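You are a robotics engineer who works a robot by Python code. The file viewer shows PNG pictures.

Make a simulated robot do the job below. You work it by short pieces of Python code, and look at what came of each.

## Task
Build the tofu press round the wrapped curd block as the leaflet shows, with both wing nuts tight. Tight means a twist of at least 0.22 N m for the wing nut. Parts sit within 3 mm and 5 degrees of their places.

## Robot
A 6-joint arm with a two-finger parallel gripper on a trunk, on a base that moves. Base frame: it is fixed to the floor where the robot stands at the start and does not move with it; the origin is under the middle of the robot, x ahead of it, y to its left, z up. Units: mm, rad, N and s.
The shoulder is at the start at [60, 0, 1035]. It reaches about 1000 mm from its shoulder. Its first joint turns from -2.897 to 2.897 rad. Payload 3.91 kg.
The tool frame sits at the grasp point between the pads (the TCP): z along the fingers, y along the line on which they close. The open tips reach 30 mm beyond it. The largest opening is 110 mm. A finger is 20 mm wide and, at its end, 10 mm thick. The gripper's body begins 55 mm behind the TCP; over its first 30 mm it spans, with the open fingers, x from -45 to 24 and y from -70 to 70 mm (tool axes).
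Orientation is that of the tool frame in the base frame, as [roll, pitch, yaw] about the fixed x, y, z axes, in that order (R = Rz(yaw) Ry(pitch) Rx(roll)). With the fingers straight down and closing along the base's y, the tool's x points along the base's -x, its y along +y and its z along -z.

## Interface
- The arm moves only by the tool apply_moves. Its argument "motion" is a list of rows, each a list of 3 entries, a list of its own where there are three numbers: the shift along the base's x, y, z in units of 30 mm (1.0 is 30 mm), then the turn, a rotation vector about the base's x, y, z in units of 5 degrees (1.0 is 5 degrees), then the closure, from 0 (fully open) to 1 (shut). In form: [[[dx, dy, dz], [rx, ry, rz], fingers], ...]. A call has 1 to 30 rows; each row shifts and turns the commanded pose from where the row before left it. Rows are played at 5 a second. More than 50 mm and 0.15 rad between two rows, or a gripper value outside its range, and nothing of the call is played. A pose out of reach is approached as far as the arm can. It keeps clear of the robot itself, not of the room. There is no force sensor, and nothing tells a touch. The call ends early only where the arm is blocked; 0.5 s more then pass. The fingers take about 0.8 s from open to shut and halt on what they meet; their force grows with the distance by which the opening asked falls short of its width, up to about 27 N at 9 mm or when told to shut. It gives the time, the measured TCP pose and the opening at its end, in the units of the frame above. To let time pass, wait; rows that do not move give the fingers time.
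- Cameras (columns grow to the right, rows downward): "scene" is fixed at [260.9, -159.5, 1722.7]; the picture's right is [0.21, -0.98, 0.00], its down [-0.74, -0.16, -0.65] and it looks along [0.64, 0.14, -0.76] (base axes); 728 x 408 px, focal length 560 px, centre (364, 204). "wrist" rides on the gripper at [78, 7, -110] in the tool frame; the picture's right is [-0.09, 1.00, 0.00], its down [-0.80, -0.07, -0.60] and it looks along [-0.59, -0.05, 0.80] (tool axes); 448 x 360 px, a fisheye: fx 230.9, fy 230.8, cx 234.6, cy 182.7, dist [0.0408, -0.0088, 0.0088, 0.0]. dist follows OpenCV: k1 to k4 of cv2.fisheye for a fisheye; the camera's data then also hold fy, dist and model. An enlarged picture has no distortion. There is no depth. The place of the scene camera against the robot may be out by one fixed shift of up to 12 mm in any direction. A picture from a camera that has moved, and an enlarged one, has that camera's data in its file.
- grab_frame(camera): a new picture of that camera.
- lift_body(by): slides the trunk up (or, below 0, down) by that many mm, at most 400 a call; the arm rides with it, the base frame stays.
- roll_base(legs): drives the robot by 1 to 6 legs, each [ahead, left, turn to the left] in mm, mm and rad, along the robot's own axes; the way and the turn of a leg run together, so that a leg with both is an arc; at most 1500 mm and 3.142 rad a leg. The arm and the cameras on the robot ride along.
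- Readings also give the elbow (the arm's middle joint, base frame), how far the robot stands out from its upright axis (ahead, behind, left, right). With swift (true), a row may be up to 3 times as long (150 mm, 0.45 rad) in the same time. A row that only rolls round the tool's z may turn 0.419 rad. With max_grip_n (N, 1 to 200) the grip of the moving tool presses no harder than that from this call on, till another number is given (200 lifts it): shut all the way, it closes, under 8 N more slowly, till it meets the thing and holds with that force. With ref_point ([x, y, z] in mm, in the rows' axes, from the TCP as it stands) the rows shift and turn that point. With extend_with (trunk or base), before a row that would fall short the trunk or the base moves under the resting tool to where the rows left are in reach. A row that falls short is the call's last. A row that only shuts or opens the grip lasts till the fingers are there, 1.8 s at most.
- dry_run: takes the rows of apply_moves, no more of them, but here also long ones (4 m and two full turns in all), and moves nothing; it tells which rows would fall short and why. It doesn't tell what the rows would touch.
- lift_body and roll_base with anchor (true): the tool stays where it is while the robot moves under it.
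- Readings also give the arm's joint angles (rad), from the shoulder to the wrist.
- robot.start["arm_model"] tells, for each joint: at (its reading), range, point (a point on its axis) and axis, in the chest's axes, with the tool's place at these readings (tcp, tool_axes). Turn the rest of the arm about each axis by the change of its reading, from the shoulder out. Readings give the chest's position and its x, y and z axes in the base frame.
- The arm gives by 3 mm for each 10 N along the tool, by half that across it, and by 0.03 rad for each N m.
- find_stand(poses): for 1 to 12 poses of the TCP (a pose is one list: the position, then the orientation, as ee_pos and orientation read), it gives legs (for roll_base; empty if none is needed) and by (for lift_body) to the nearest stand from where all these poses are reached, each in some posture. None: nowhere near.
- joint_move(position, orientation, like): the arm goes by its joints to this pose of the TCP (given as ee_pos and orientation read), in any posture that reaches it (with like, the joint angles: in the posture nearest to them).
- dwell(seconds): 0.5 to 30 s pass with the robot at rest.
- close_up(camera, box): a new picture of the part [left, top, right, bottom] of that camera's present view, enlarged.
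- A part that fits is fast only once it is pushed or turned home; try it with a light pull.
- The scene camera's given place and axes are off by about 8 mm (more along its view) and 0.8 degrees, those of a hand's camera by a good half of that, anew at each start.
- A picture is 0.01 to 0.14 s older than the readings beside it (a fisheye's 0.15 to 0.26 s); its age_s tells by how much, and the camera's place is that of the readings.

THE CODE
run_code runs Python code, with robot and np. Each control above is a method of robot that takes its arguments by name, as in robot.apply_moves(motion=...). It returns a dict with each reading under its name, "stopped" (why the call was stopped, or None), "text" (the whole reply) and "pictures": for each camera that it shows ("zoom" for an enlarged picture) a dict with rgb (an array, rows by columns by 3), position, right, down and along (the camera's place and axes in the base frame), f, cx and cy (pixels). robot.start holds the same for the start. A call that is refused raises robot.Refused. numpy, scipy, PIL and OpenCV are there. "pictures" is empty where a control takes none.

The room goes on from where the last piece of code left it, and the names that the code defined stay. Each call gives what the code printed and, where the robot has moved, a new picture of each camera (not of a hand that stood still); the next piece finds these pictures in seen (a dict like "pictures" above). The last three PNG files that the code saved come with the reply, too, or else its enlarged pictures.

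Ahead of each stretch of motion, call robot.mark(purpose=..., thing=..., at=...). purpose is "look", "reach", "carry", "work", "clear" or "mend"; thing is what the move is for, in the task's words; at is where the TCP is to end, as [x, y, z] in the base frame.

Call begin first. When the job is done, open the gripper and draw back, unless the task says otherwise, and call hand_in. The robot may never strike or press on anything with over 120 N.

Request:
begin()

```text
The code runs in /workdir/runs/start0.
clock: 0.0
ee_pos: [520.4, 296.2, 1052.9]
orientation: [-3.14, -0.002, -3.14]
finger_gap: 110.2
joint angles: [-0.693, 0.63, 0.0, 1.239, 0.0, 1.274, 0.693]
elbow: [224.9, 136.9, 1412.3]
trunk travel left (down, up): [-450.0, 90.0]
robot x, y, heading: [-0.4, 0.2, -0.003]
stands out: [570.0, 280.0, 401.0, 280.0]
chest position: [0.3, 1.1, 1035.2]
chest axes: [[1.0, 0.0, -0.001], [0.0, 1.0, -0.0011], [0.001, 0.0011, 1.0]]
at 0 s; pictures: scene, wrist
```

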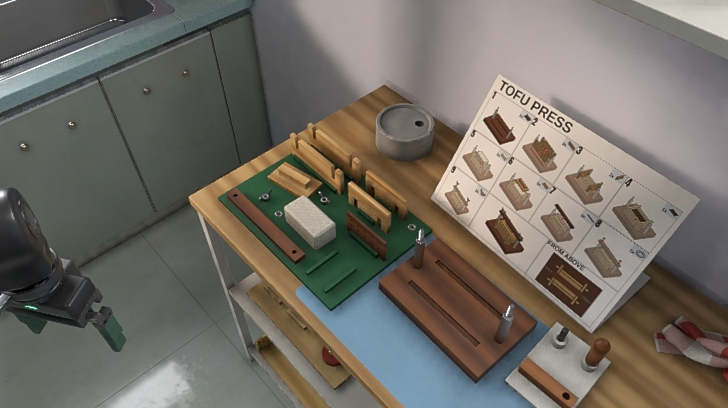

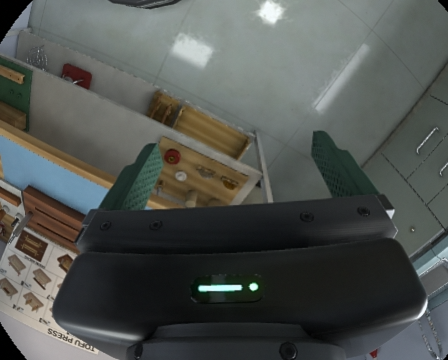

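```python
print(robot.start.keys())
for k,v in robot.start.items():
    if k not in('pictures','text'): print(k,v)
for k,p in robot.start['pictures'].items():
    print(k,{a:(b if a!='rgb' else b.shape) for a,b in p.items()})
r=robot.close_up(camera='scene',box=[425,65,705,340])
p=r['pictures']['zoom']; print({a:(b if a!='rgb' else b.shape) for a,b in p.items()})
r=robot.close_up(camera='scene',box=[210,110,440,315])
r=robot.close_up(camera='scene',box=[370,215,620,408])
```

```text
dict_keys(['stopped', 'text', 'clock', 'ee_pos', 'orientation', 'finger_gap', 'joint angles', 'elbow', 'trunk travel left (down, up)', 'robot x, y, heading', 'stands out', 'chest position', 'chest axes', 'pictures', 'arm_model'])
stopped None
clock 0.0
ee_pos [520.4, 296.2, 1052.9]
orientation [-3.14, -0.002, -3.14]
finger_gap 110.2
joint angles [-0.693, 0.63, 0.0, 1.239, 0.0, 1.274, 0.693]
elbow [224.9, 136.9, 1412.3]
trunk travel left (down, up) [-450.0, 90.0]
robot x, y, heading [-0.4, 0.2, -0.003]
stands out [570.0, 280.0, 401.0, 280.0]
chest position [0.3, 1.1, 1035.2]
chest axes [[1.0, 0.0, -0.001], [0.0, 1.0, -0.0011], [0.001, 0.0011, 1.0]]
arm_model {'at': [-0.69324, 0.62937, 0.0, 1.23866, 0.0, 1.27357, 0.69324], 'range': [[-2.86234, 2.86234], [-1.46608, 2.05949], [0.0, 0.0], [0.03491, 2.6529], [-2.86234, 2.86234], [-2.00713, 2.00713], [-3.00197, 3.00197]], 'point': [[59.2, -0.9, -179.8], [59.0, -1.1, 0.2], [117.3, 47.3, 104.6], [222.3, 134.4, 377.5], [295.8, 195.5, 296.1], [517.5, 295.0, 224.7], [517.6, 295.1, 154.7]], 'axis': [[0.001, 0.0011, -1.0], [-0.639, 0.7692, 0.0002], [0.0, 0.0, 0.0], [-0.639, 0.7692, 0.0002], [0.7358, 0.6113, -0.2915], [-0.639, 0.7692, 0.0002], [0.0009, 0.001, -1.0]], 'slides': [False, False, False, False, False, False, False], 'tcp': [517.7, 295.3, 19.7],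 'tool_axes': [[-1.0, 0.0001, -0.0009], [0.0001, 1.0, 0.001], [0.0009, 0.001, -1.0]]}
scene {'position': array([ 260.9, -159.5, 1722.7]), 'right': array([ 0.2148, -0.9767,  0.    ]), 'down': array([-0.742 , -0.1632, -0.6502]), 'along': array([ 0.6351,  0.1396, -0.7597]), 'f': 560.5, 'cx': 364.0, 'cy': 204.0, 'age_s': 0.091, 'rgb': (408, 728, 3)}
wrist {'position': array([ 442. ,  304.2, 1164.1]), 'right': array([8.830e-02, 9.961e-01, 3.000e-04]), 'down': array([ 0.8009, -0.0712,  0.5946]), 'along': array([ 0.5923, -0.0522, -0.804 ]), 'f': 230.9, 'cx': 234.6, 'cy': 182.7, 'fy': 230.8, 'dist': array([ 0.0408, -0.0088,  0.0088,  0.    ]), 'model': 'fisheye', 'age_s': 0.233, 'rgb': (360, 448, 3)}
{'position': array([ 260.9, -159.5, 1722.7]), 'right': array([ 0.2148, -0.9767,  0.    ]), 'down': array([-0.742 , -0.1632, -0.6502]), 'along': array([ 0.6351,  0.1396, -0.7597]), 'f': 831.6, 'cx': 188.0, 'cy': 206.2, 'age_s': 0.091, 'rgb': (408, 728, 3)}
at 0 s; pictures: 002_zoom.png, 003_zoom.png, 004_zoom.png
```

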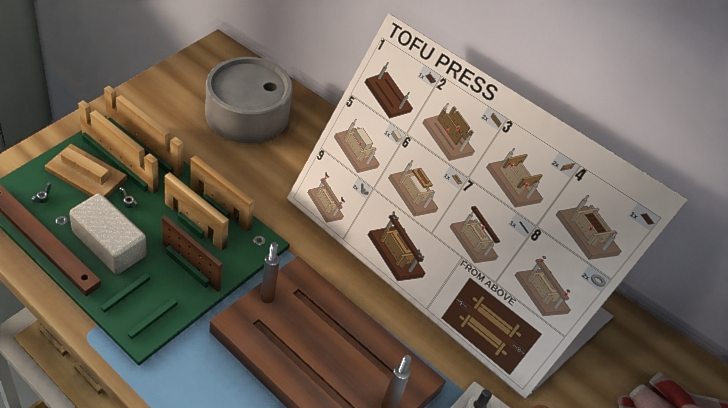

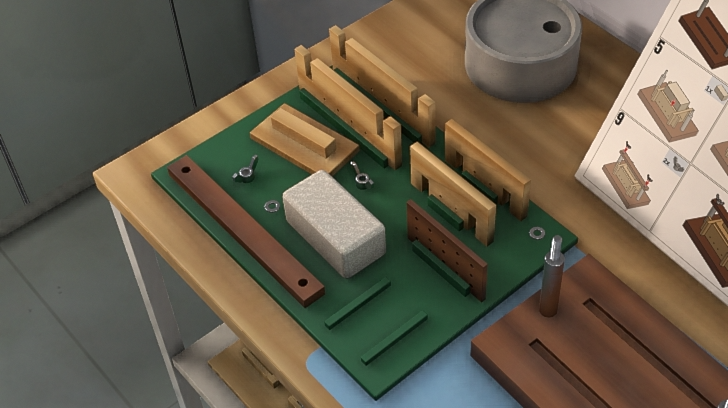

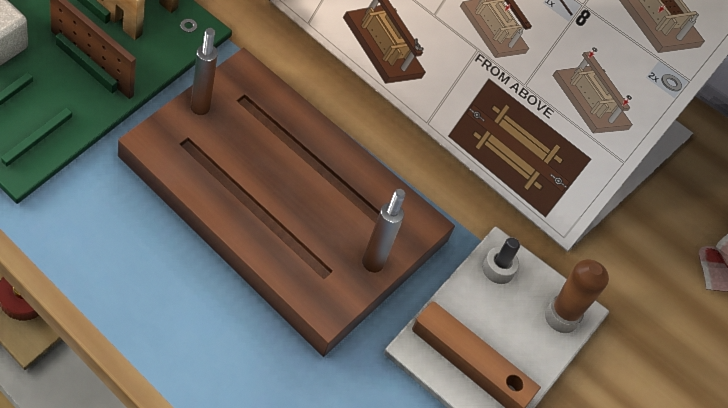

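```python
from PIL import Image
import cv2
def zoom(box,cam='scene'):
    r=robot.close_up(camera=cam,box=list(box)); return r['pictures']['zoom']
def save(img,name,s=1):
    im=Image.fromarray(np.asarray(img).astype(np.uint8))
    if s!=1: im=im.resize((int(im.width*s),int(im.height*s)),Image.LANCZOS)
    im.save(name)
a=zoom([470,85,590,152]);b=zoom([540,140,660,207]);c=zoom([580,175,700,242])
save(a['rgb'],'a.png',1.6);save(b['rgb'],'b.png',1.6);save(c['rgb'],'c.png',1.6)
print(a['f'],b['f'])
```

```text
3400.3 3400.3
at 0 s; pictures: a.png, b.png, c.png
```

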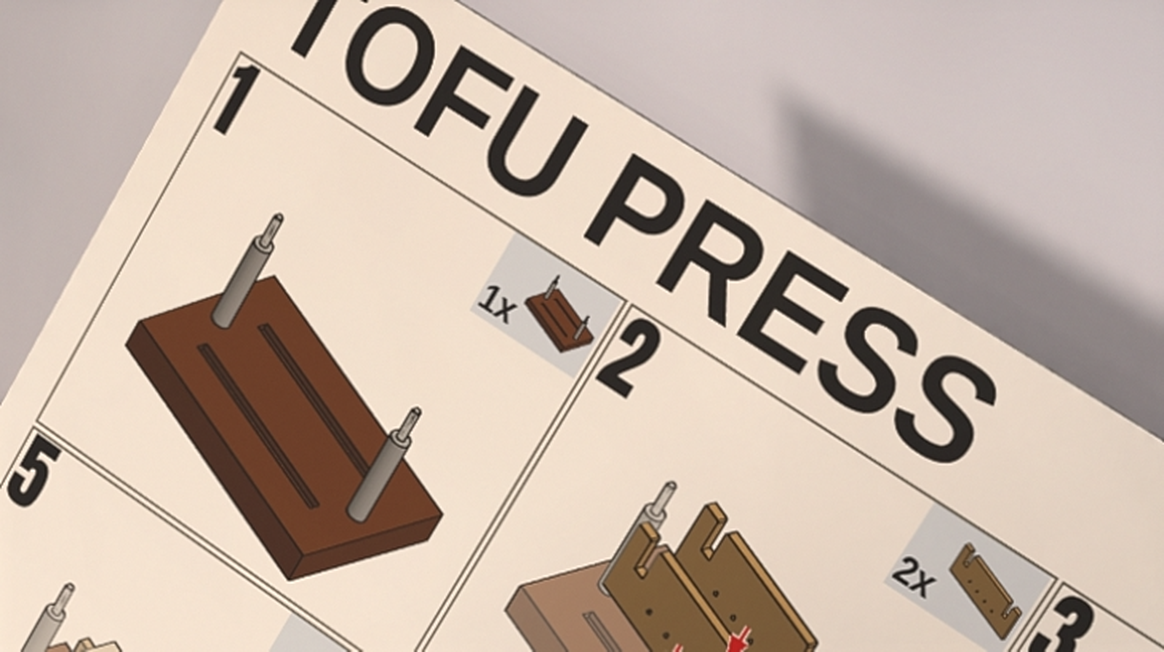

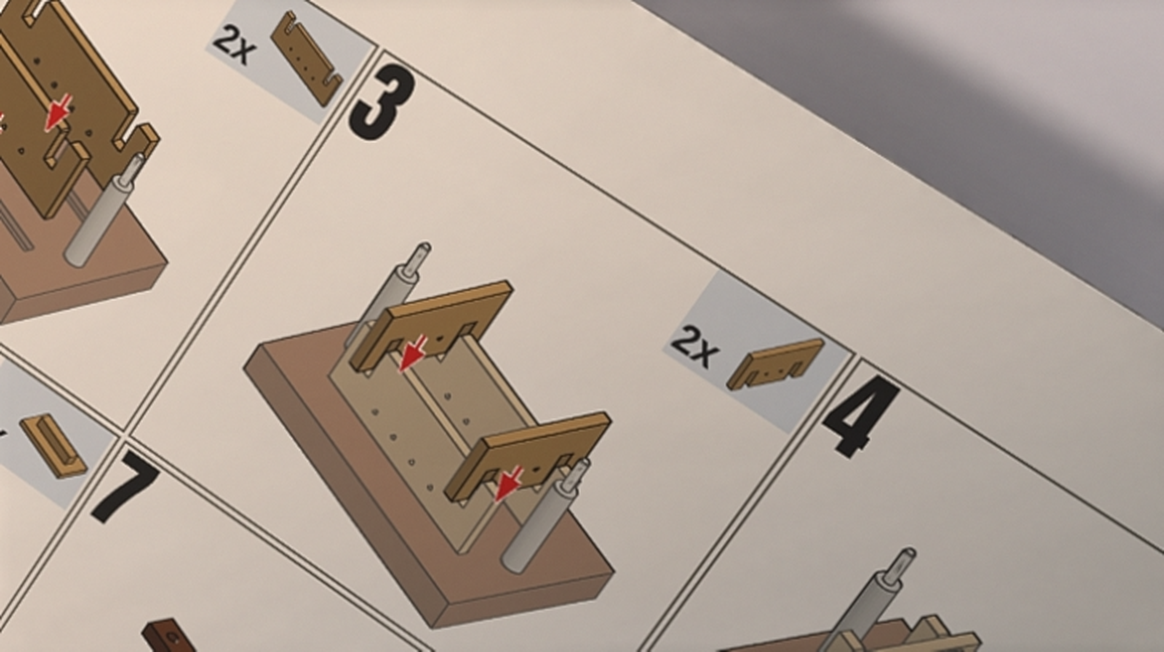

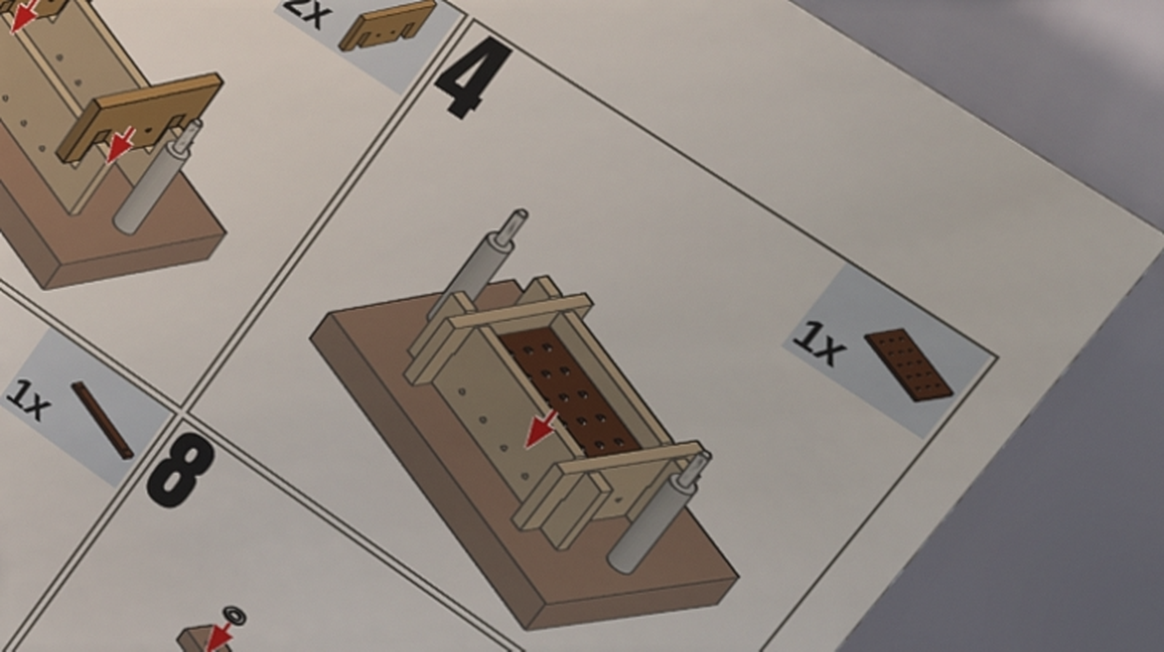

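```python
a=zoom([445,125,565,192+25]);b=zoom([520,190,660,285]);c=zoom([425,170,555,270])
save(a['rgb'],'a.png',1.6);save(b['rgb'],'b.png',1.6);save(c['rgb'],'c.png',1.6)
```

```text
at 0 s; pictures: a.png, b.png, c.png
```

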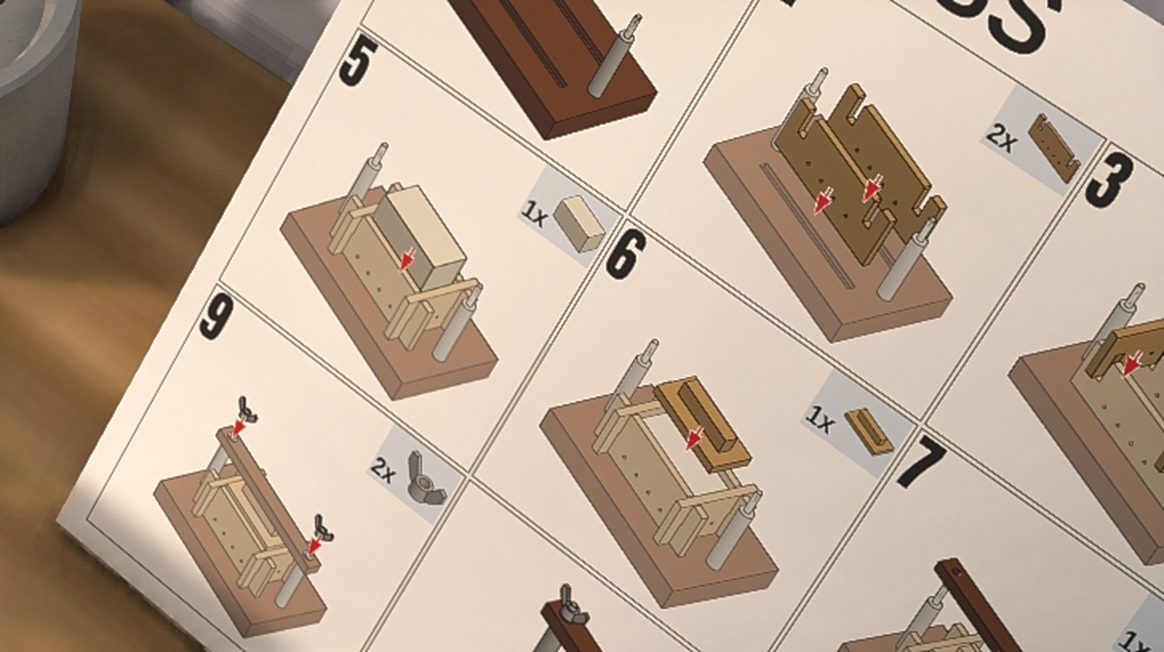

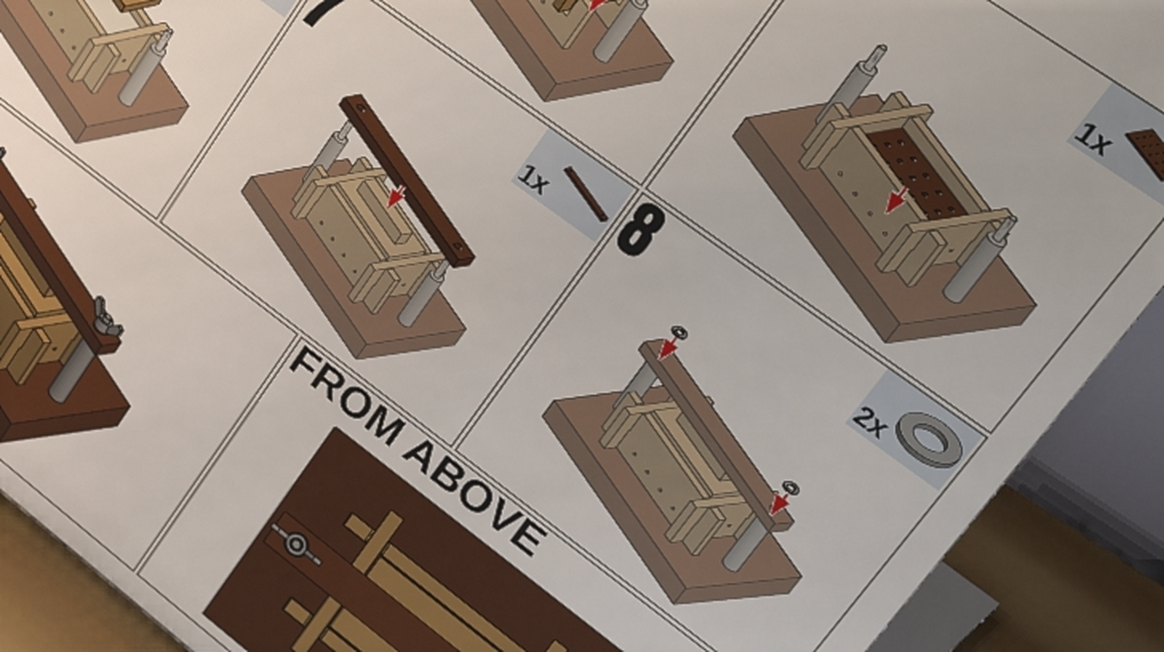

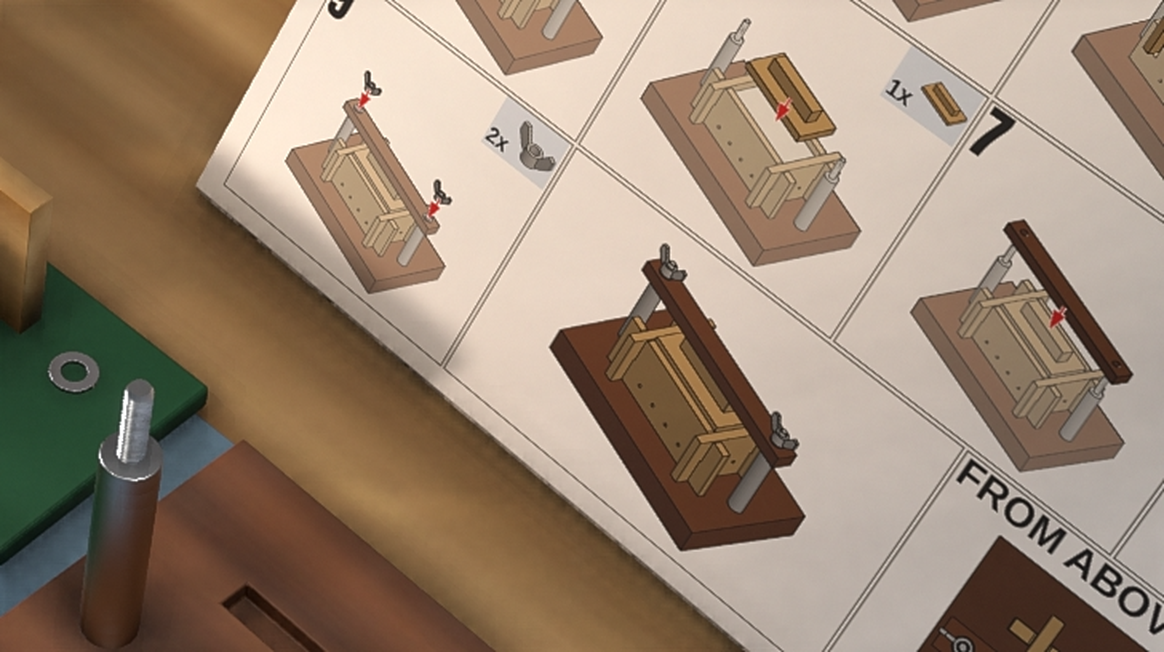

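```python
a=zoom([510,245,630,325]);b=zoom([445,205,565,272]);c=zoom([485,115,605,182])
save(a['rgb'],'a.png',1.6);save(b['rgb'],'b.png',1.6);save(c['rgb'],'c.png',1.6)
```

```text
at 0 s; pictures: a.png, b.png, c.png
```

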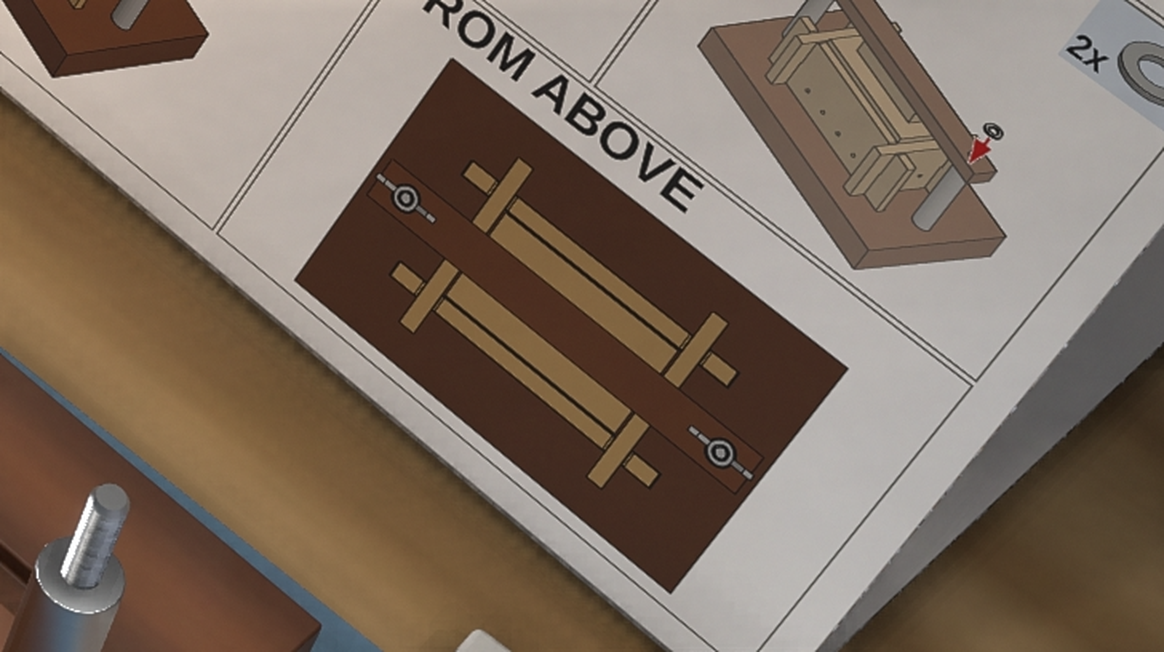

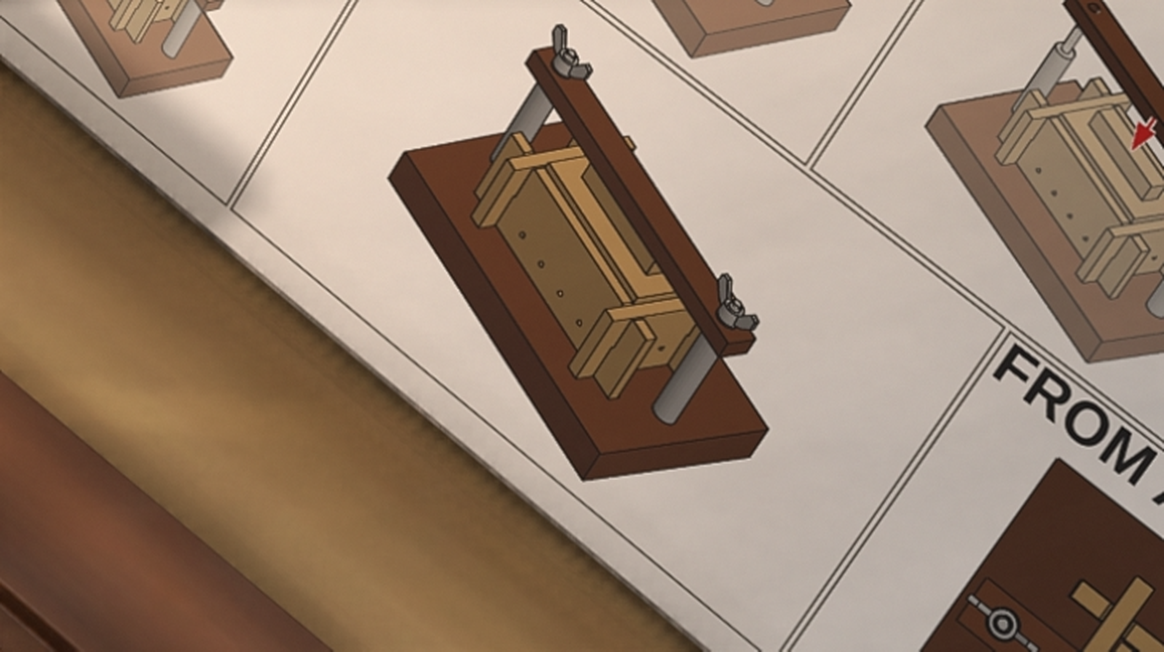

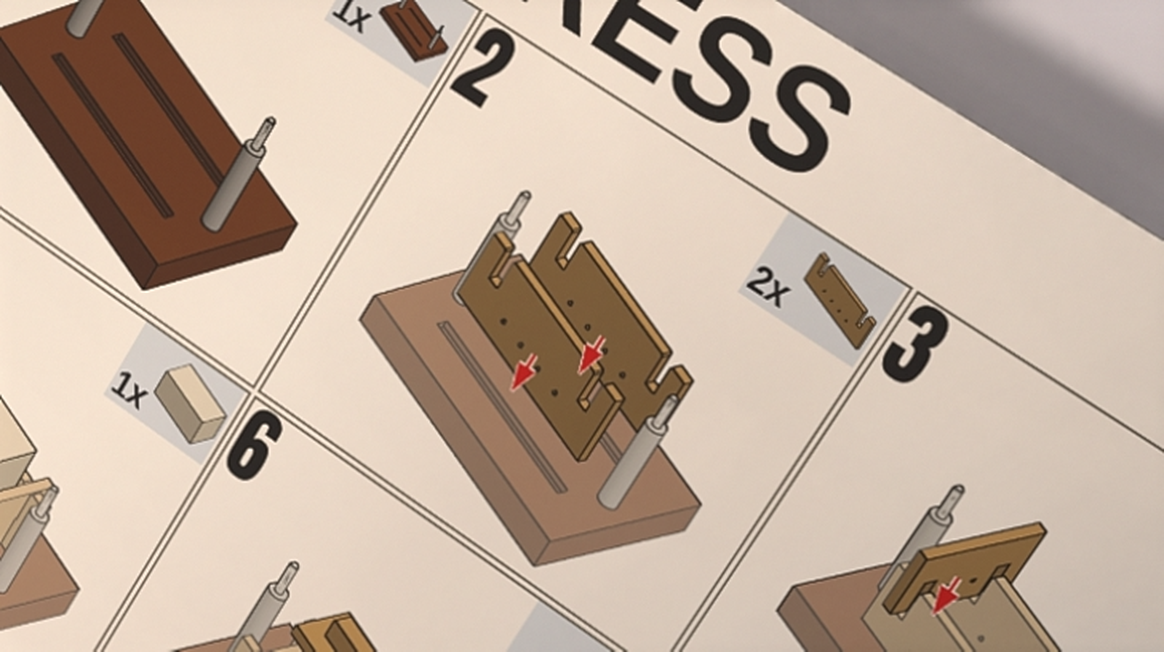

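```python
Z={}
Z['a']=zoom([265,115,385,205]);Z['b']=zoom([325,160,440,265]);Z['c']=zoom([220,170,345,270])
for k in 'abc': save(Z[k]['rgb'],k+'.png',2); print(Z[k]['f'],Z[k]['cx'],Z[k]['cy'],Z[k]['rgb'].shape)
```

```text
2540.9 540.8 403.5 (408, 728, 3)
2177.9 292.1 171.0 (408, 728, 3)
2286.8 696.5 138.7 (408, 728, 3)
at 0 s; pictures: a.png, b.png, c.png
```

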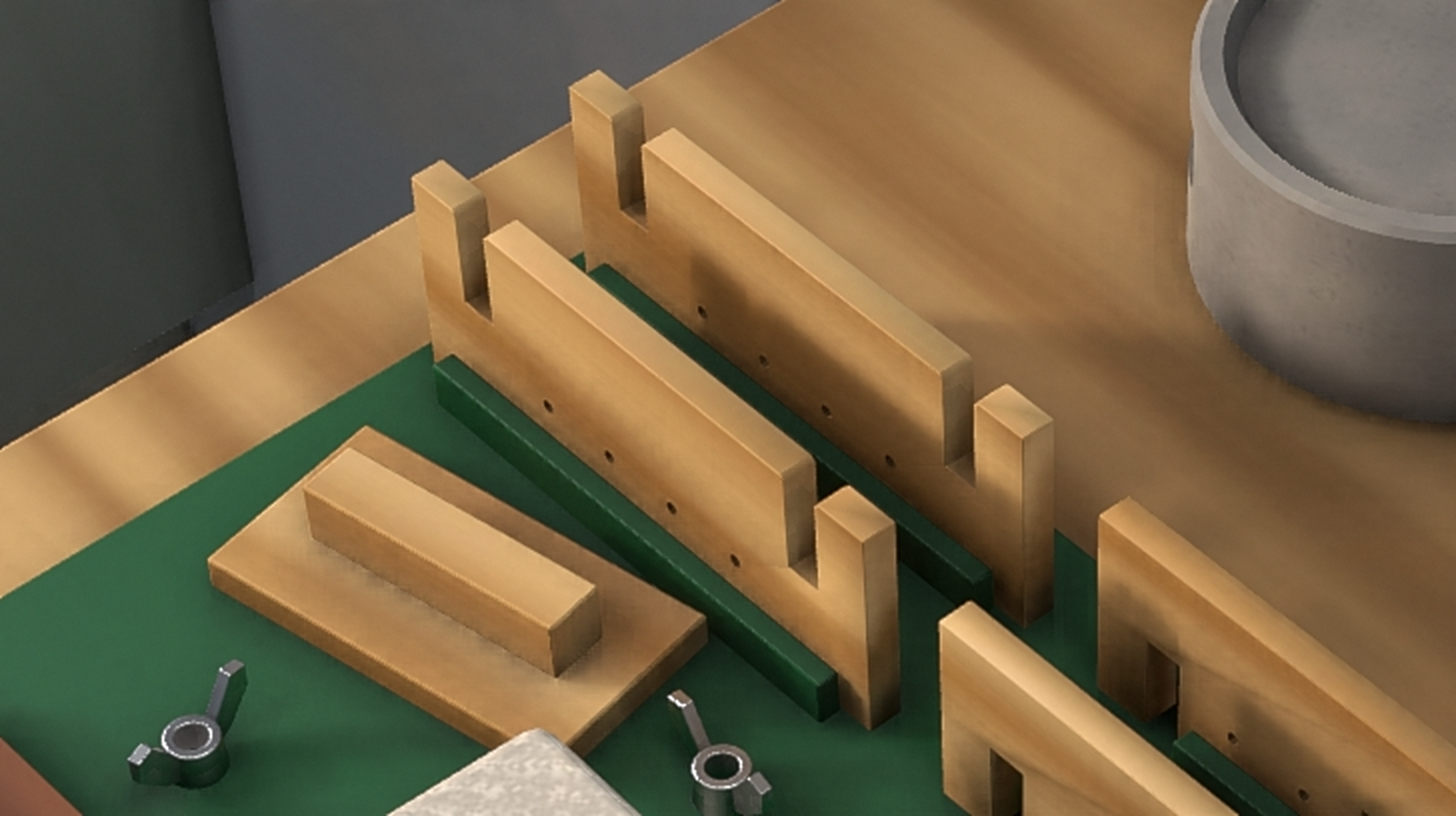

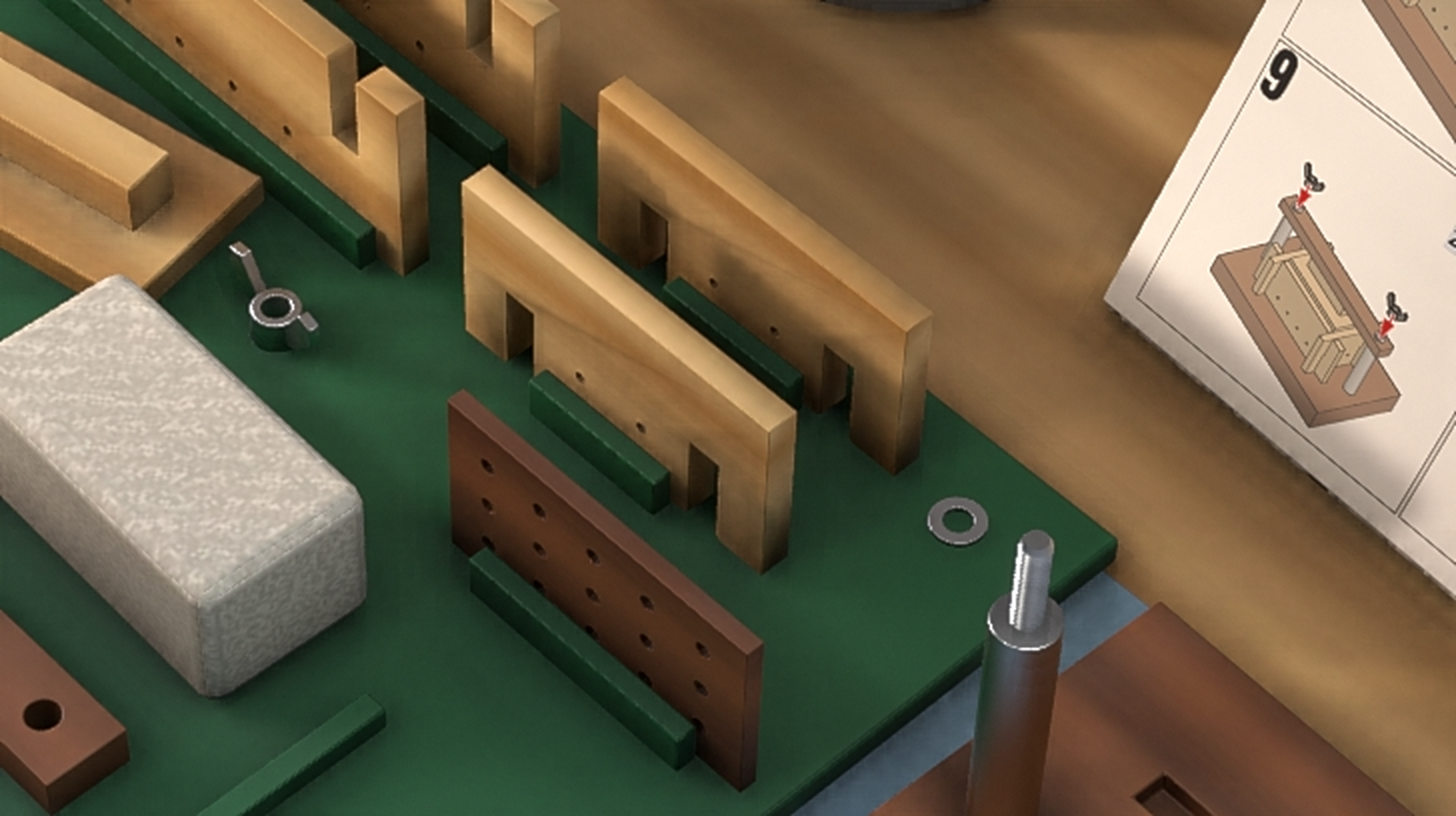

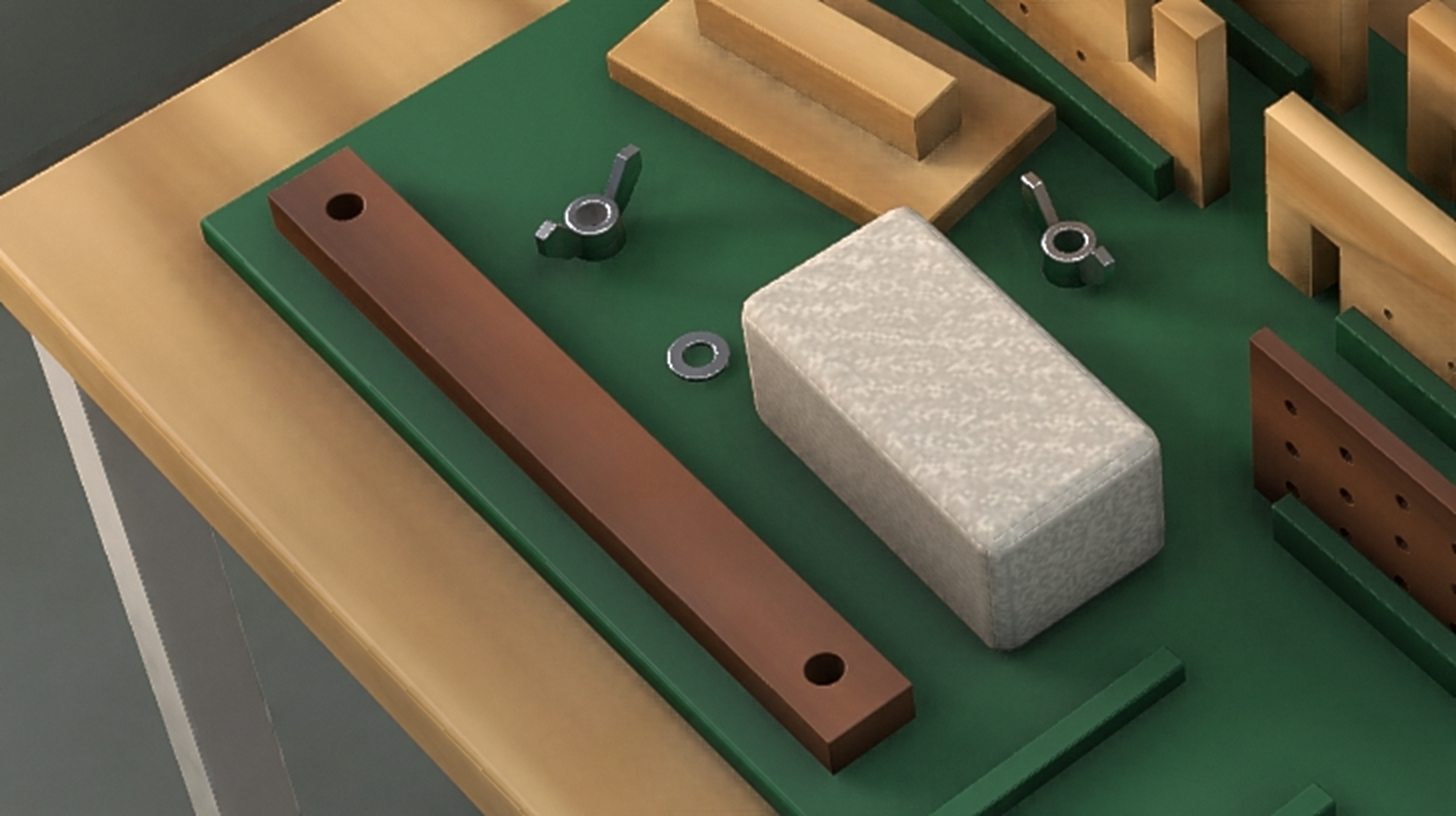

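```python
Z['d']=zoom([372,220,545,390]);Z['e']=zoom([280,225,400,315]); W0=robot.start['pictures']['wrist']
Z['w']=zoom([0,40,150,330],'wrist')
for k in 'dew': save(Z[k]['rgb'],k+'.png',2); print({a:(b if a!='rgb' else b.shape) for a,b in Z[k].items()})
```

```text
{'position': array([ 260.9, -159.5, 1722.7]), 'right': array([ 0.2148, -0.9767,  0.    ]), 'down': array([-0.742 , -0.1632, -0.6502]), 'along': array([ 0.6351,  0.1396, -0.7597]), 'f': 1345.2, 'cx': 137.2, 'cy': -38.4, 'age_s': 0.091, 'rgb': (408, 728, 3)}
{'position': array([ 260.9, -159.5, 1722.7]), 'right': array([ 0.2148, -0.9767,  0.    ]), 'down': array([-0.742 , -0.1632, -0.6502]), 'along': array([ 0.6351,  0.1396, -0.7597]), 'f': 2540.9, 'cx': 472.8, 'cy': -95.2, 'age_s': 0.091, 'rgb': (408, 728, 3)}
{'position': array([ 442. ,  304.2, 1164.1]), 'right': array([8.830e-02, 9.961e-01, 3.000e-04]), 'down': array([ 0.8009, -0.0712,  0.5946]), 'along': array([ 0.5923, -0.0522, -0.804 ]), 'f': 104.5, 'cx': 223.8, 'cy': 223.8, 'age_s': 0.233, 'rgb': (448, 448, 3)}
at 0 s; pictures: d.png, e.png, w.png
```

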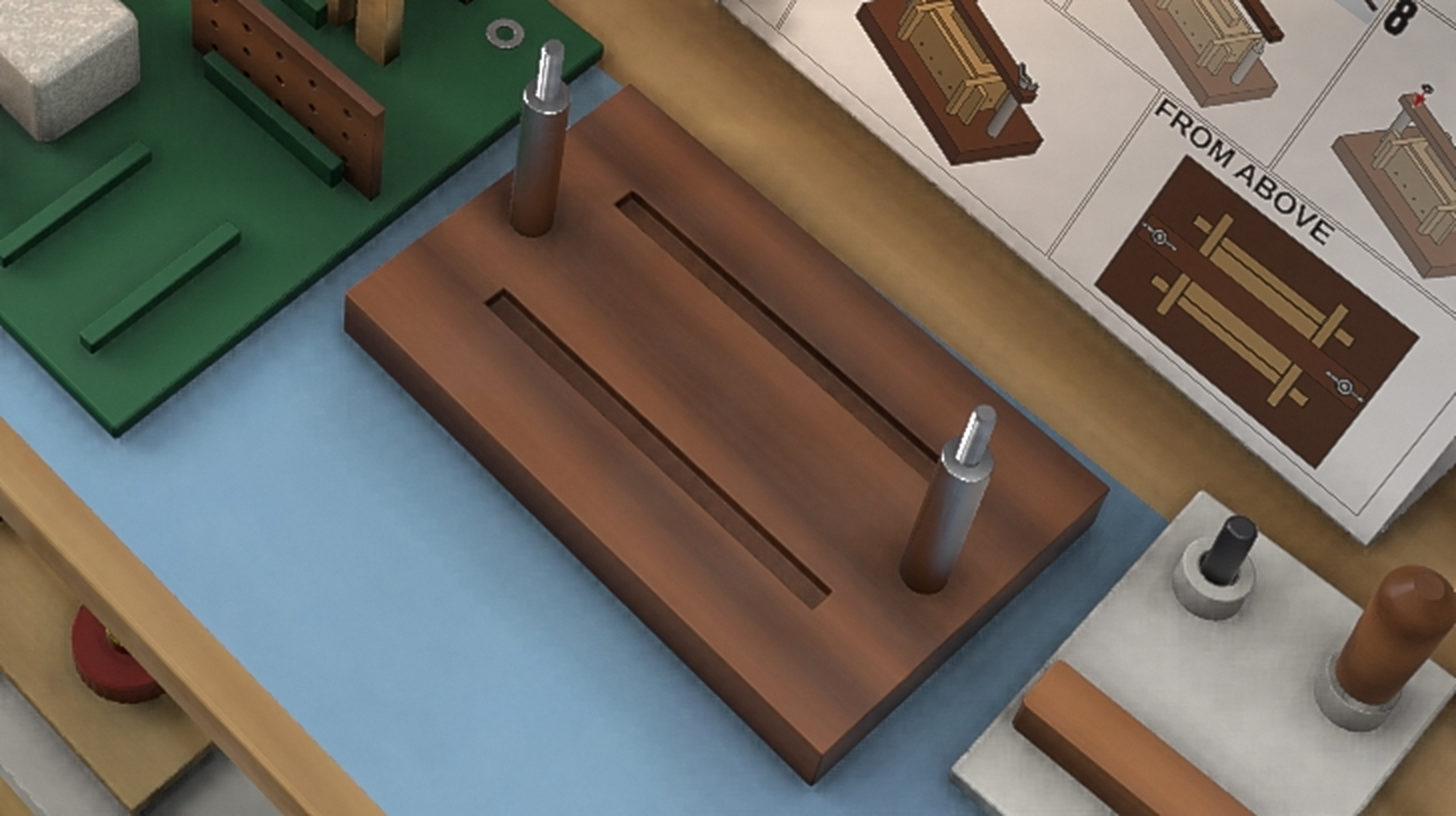

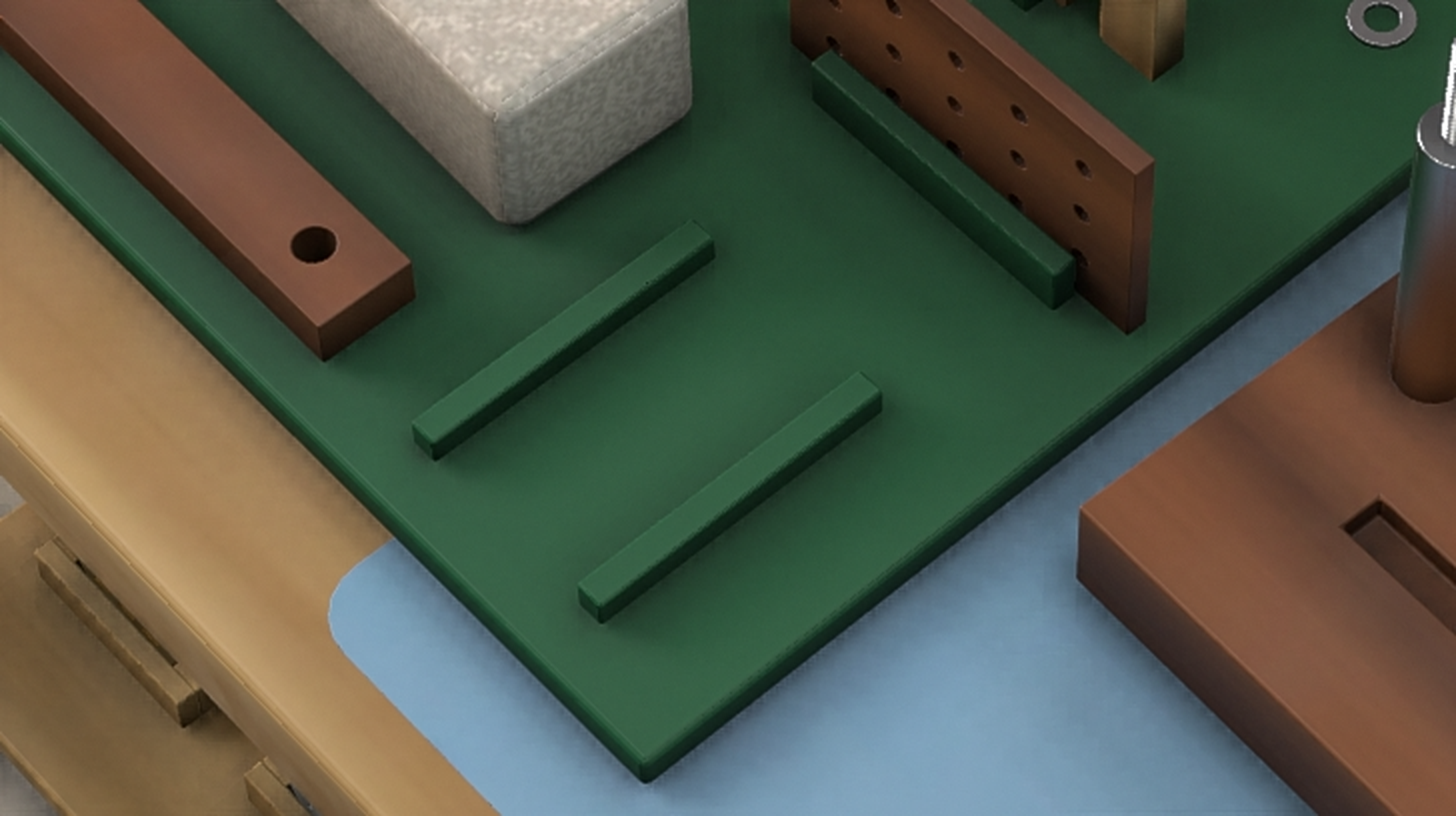

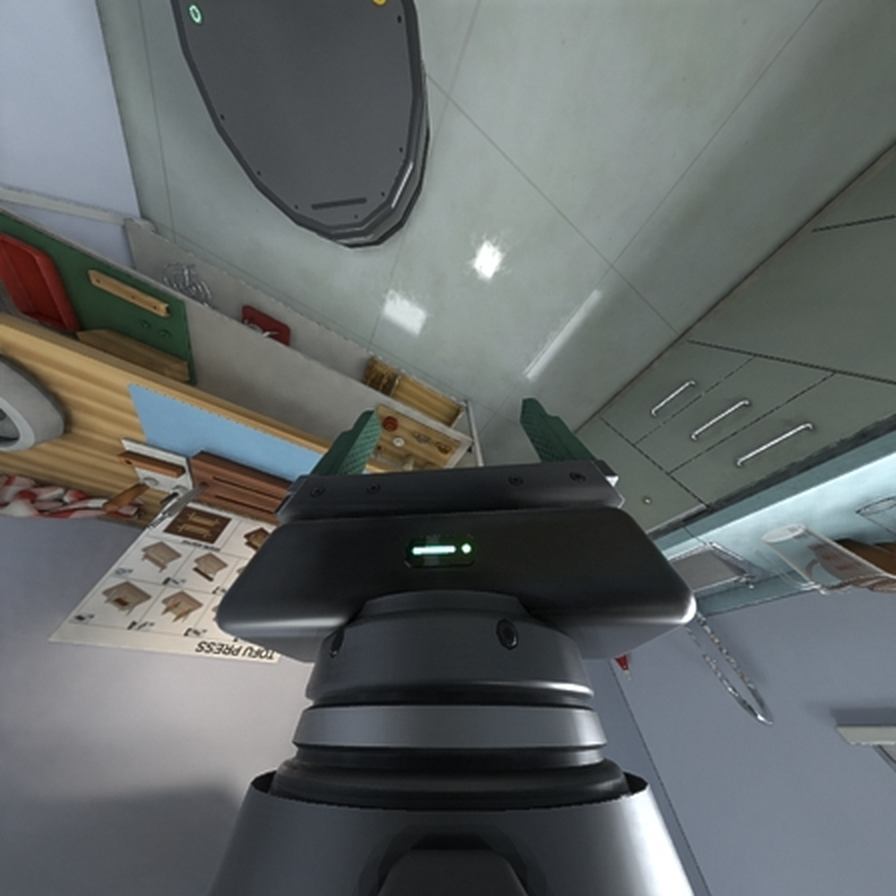

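```python
Z['w1']=zoom([0,160,90,250],'wrist');Z['w2']=zoom([100,110,200,210],'wrist');Z['f']=zoom([0,270,140,365])
for k in ['w1','w2','f']: save(Z[k]['rgb'],k+'.png',2); print({a:(b if a!='rgb' else b.shape) for a,b in Z[k].items()})
```

```text
{'position': array([ 442. ,  304.2, 1164.1]), 'right': array([8.830e-02, 9.961e-01, 3.000e-04]), 'down': array([ 0.8009, -0.0712,  0.5946]), 'along': array([ 0.5923, -0.0522, -0.804 ]), 'f': 537.9, 'cx': 830.8, 'cy': 143.4, 'age_s': 0.233, 'rgb': (448, 448, 3)}
{'position': array([ 442. ,  304.2, 1164.1]), 'right': array([8.830e-02, 9.961e-01, 3.000e-04]), 'down': array([ 0.8009, -0.0712,  0.5946]), 'along': array([ 0.5923, -0.0522, -0.804 ]), 'f': 860.8, 'cx': 577.8, 'cy': 323.1, 'age_s': 0.233, 'rgb': (448, 448, 3)}
{'position': array([ 260.9, -159.5, 1722.7]), 'right': array([ 0.2148, -0.9767,  0.    ]), 'down': array([-0.742 , -0.1632, -0.6502]), 'along': array([ 0.6351,  0.1396, -0.7597]), 'f': 2407.1, 'cx': 1563.3, 'cy': -283.5, 'age_s': 0.091, 'rgb': (408, 728, 3)}
at 0 s; pictures: w1.png, w2.png, f.png
```

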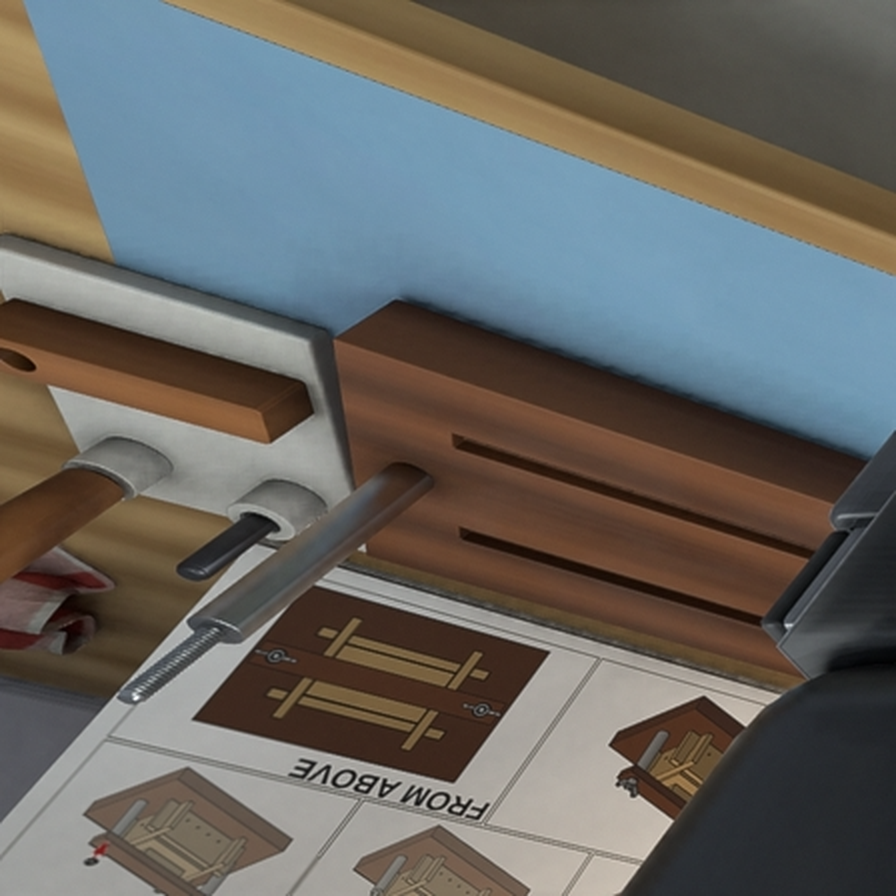

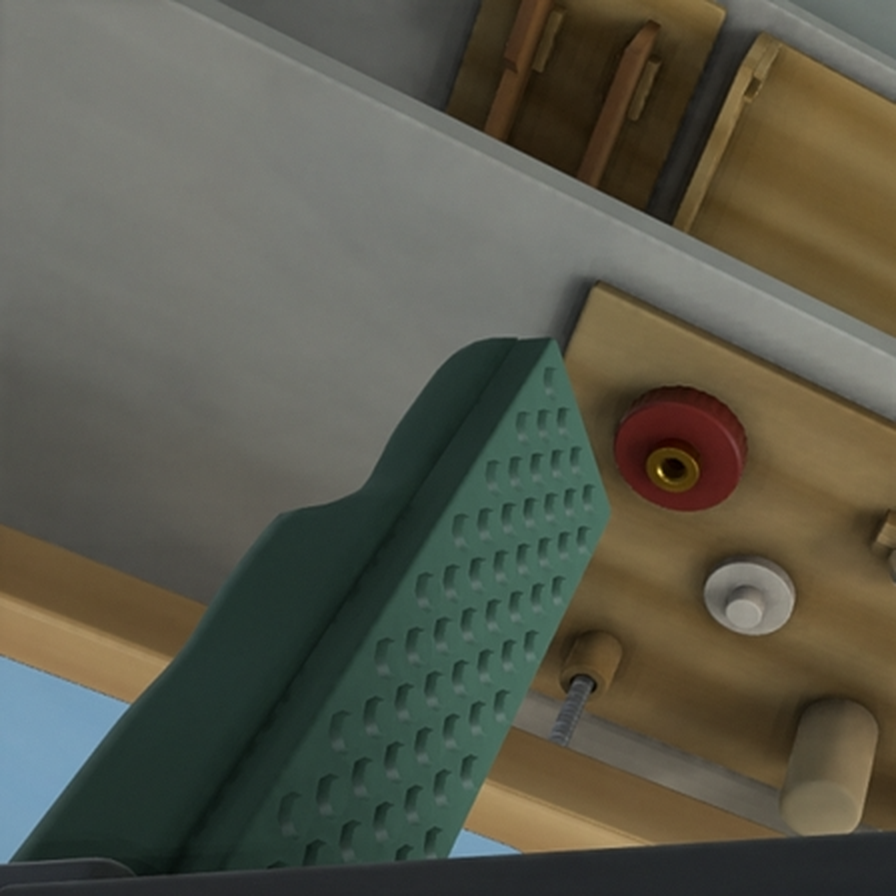

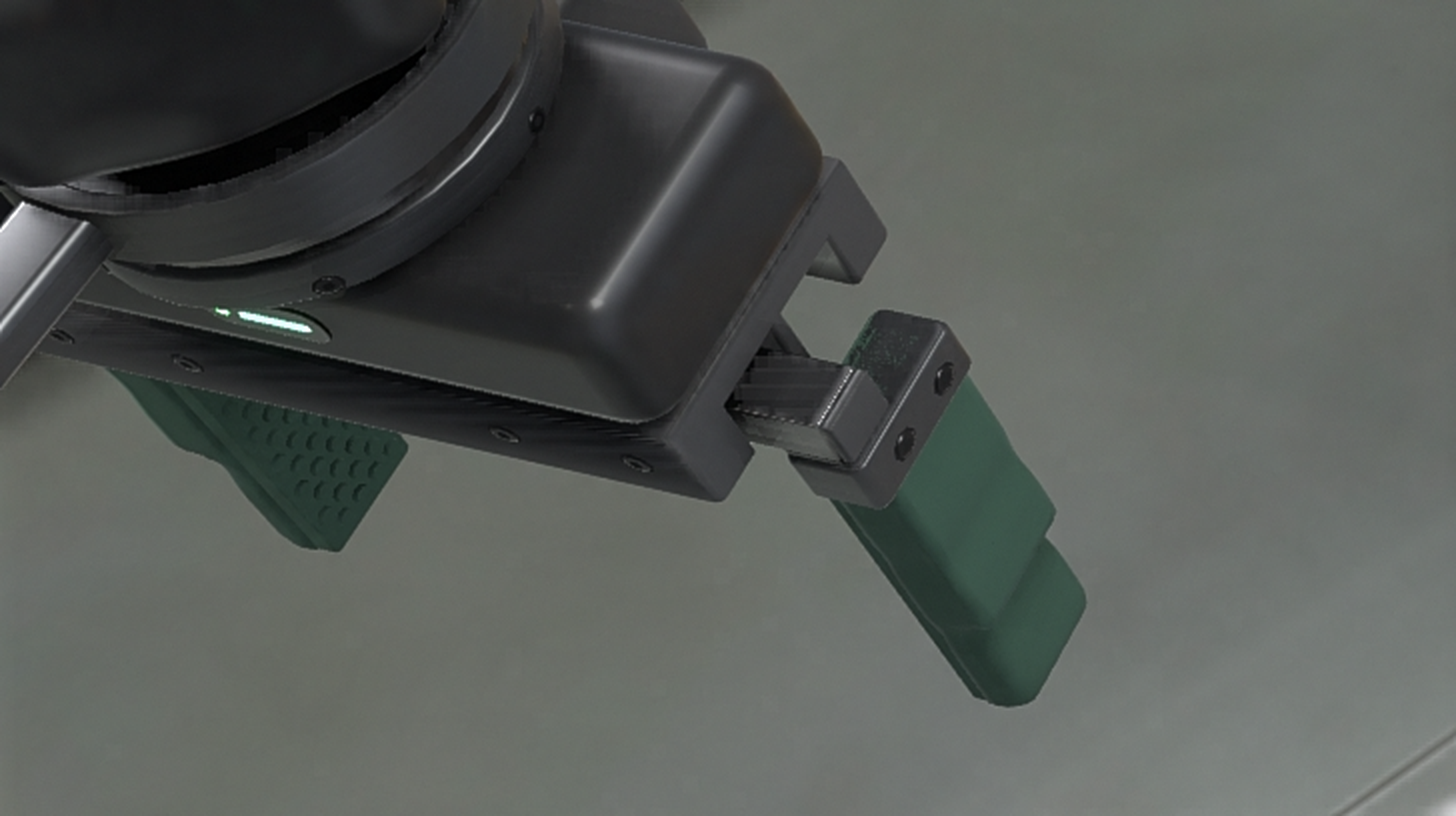

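```python
from scipy.spatial.transform import Rotation as Rot
np.set_printoptions(precision=2,suppress=True,linewidth=160)
def ray(p,u,v,s=2):
    u=u/s;v=v/s
    d=p['right']*(u-p['cx'])/p['f']+p['down']*(v-p['cy'])/p['f']+p['along']
    return np.array(p['position'],float),d/np.linalg.norm(d)
def tri(rays):
    A=np.zeros((3,3));b=np.zeros(3)
    for o,d in rays:
        M=np.eye(3)-np.outer(d,d);A+=M;b+=M@o
    x=np.linalg.solve(A,b)
    return x,[np.linalg.norm((np.eye(3)-np.outer(d,d))@(x-o)) for o,d in rays]
def onz(p,u,v,z,s=2):
    o,d=ray(p,u,v,s);return o+d*(z-o[2])/d[2]
for n,a,b in [('corner top',(820,754),(334,340)),('corner bot',(812,785),(397,299)),('stud top',(984,413),(127,694)),('groove end',(831,593),(452,433)),('groove end2',(813,609),(453,447))]:
    print(n,tri([ray(Z['d'],*a),ray(Z['w1'],*b)]))
```

```text
corner top (array([ 676.51, -261.66,  824.32]), [np.float64(4.429805492443261), np.float64(4.429805492443302)])
corner bot (array([ 677.2 , -263.04,  796.03]), [np.float64(4.809649689454984), np.float64(4.809649689454792)])
stud top (array([ 753.5 , -292.76,  935.72]), [np.float64(5.495939829039486), np.float64(5.495939829039442)])
groove end (array([ 737.08, -261.31,  820.46]), [np.float64(7.375159793002862), np.float64(7.375159793002919)])
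groove end2 (array([ 732.77, -254.16,  826.43]), [np.float64(1.5079087726640943), np.float64(1.5079087726640863)])
at 0 s; pictures: none, as the robot has not moved
```

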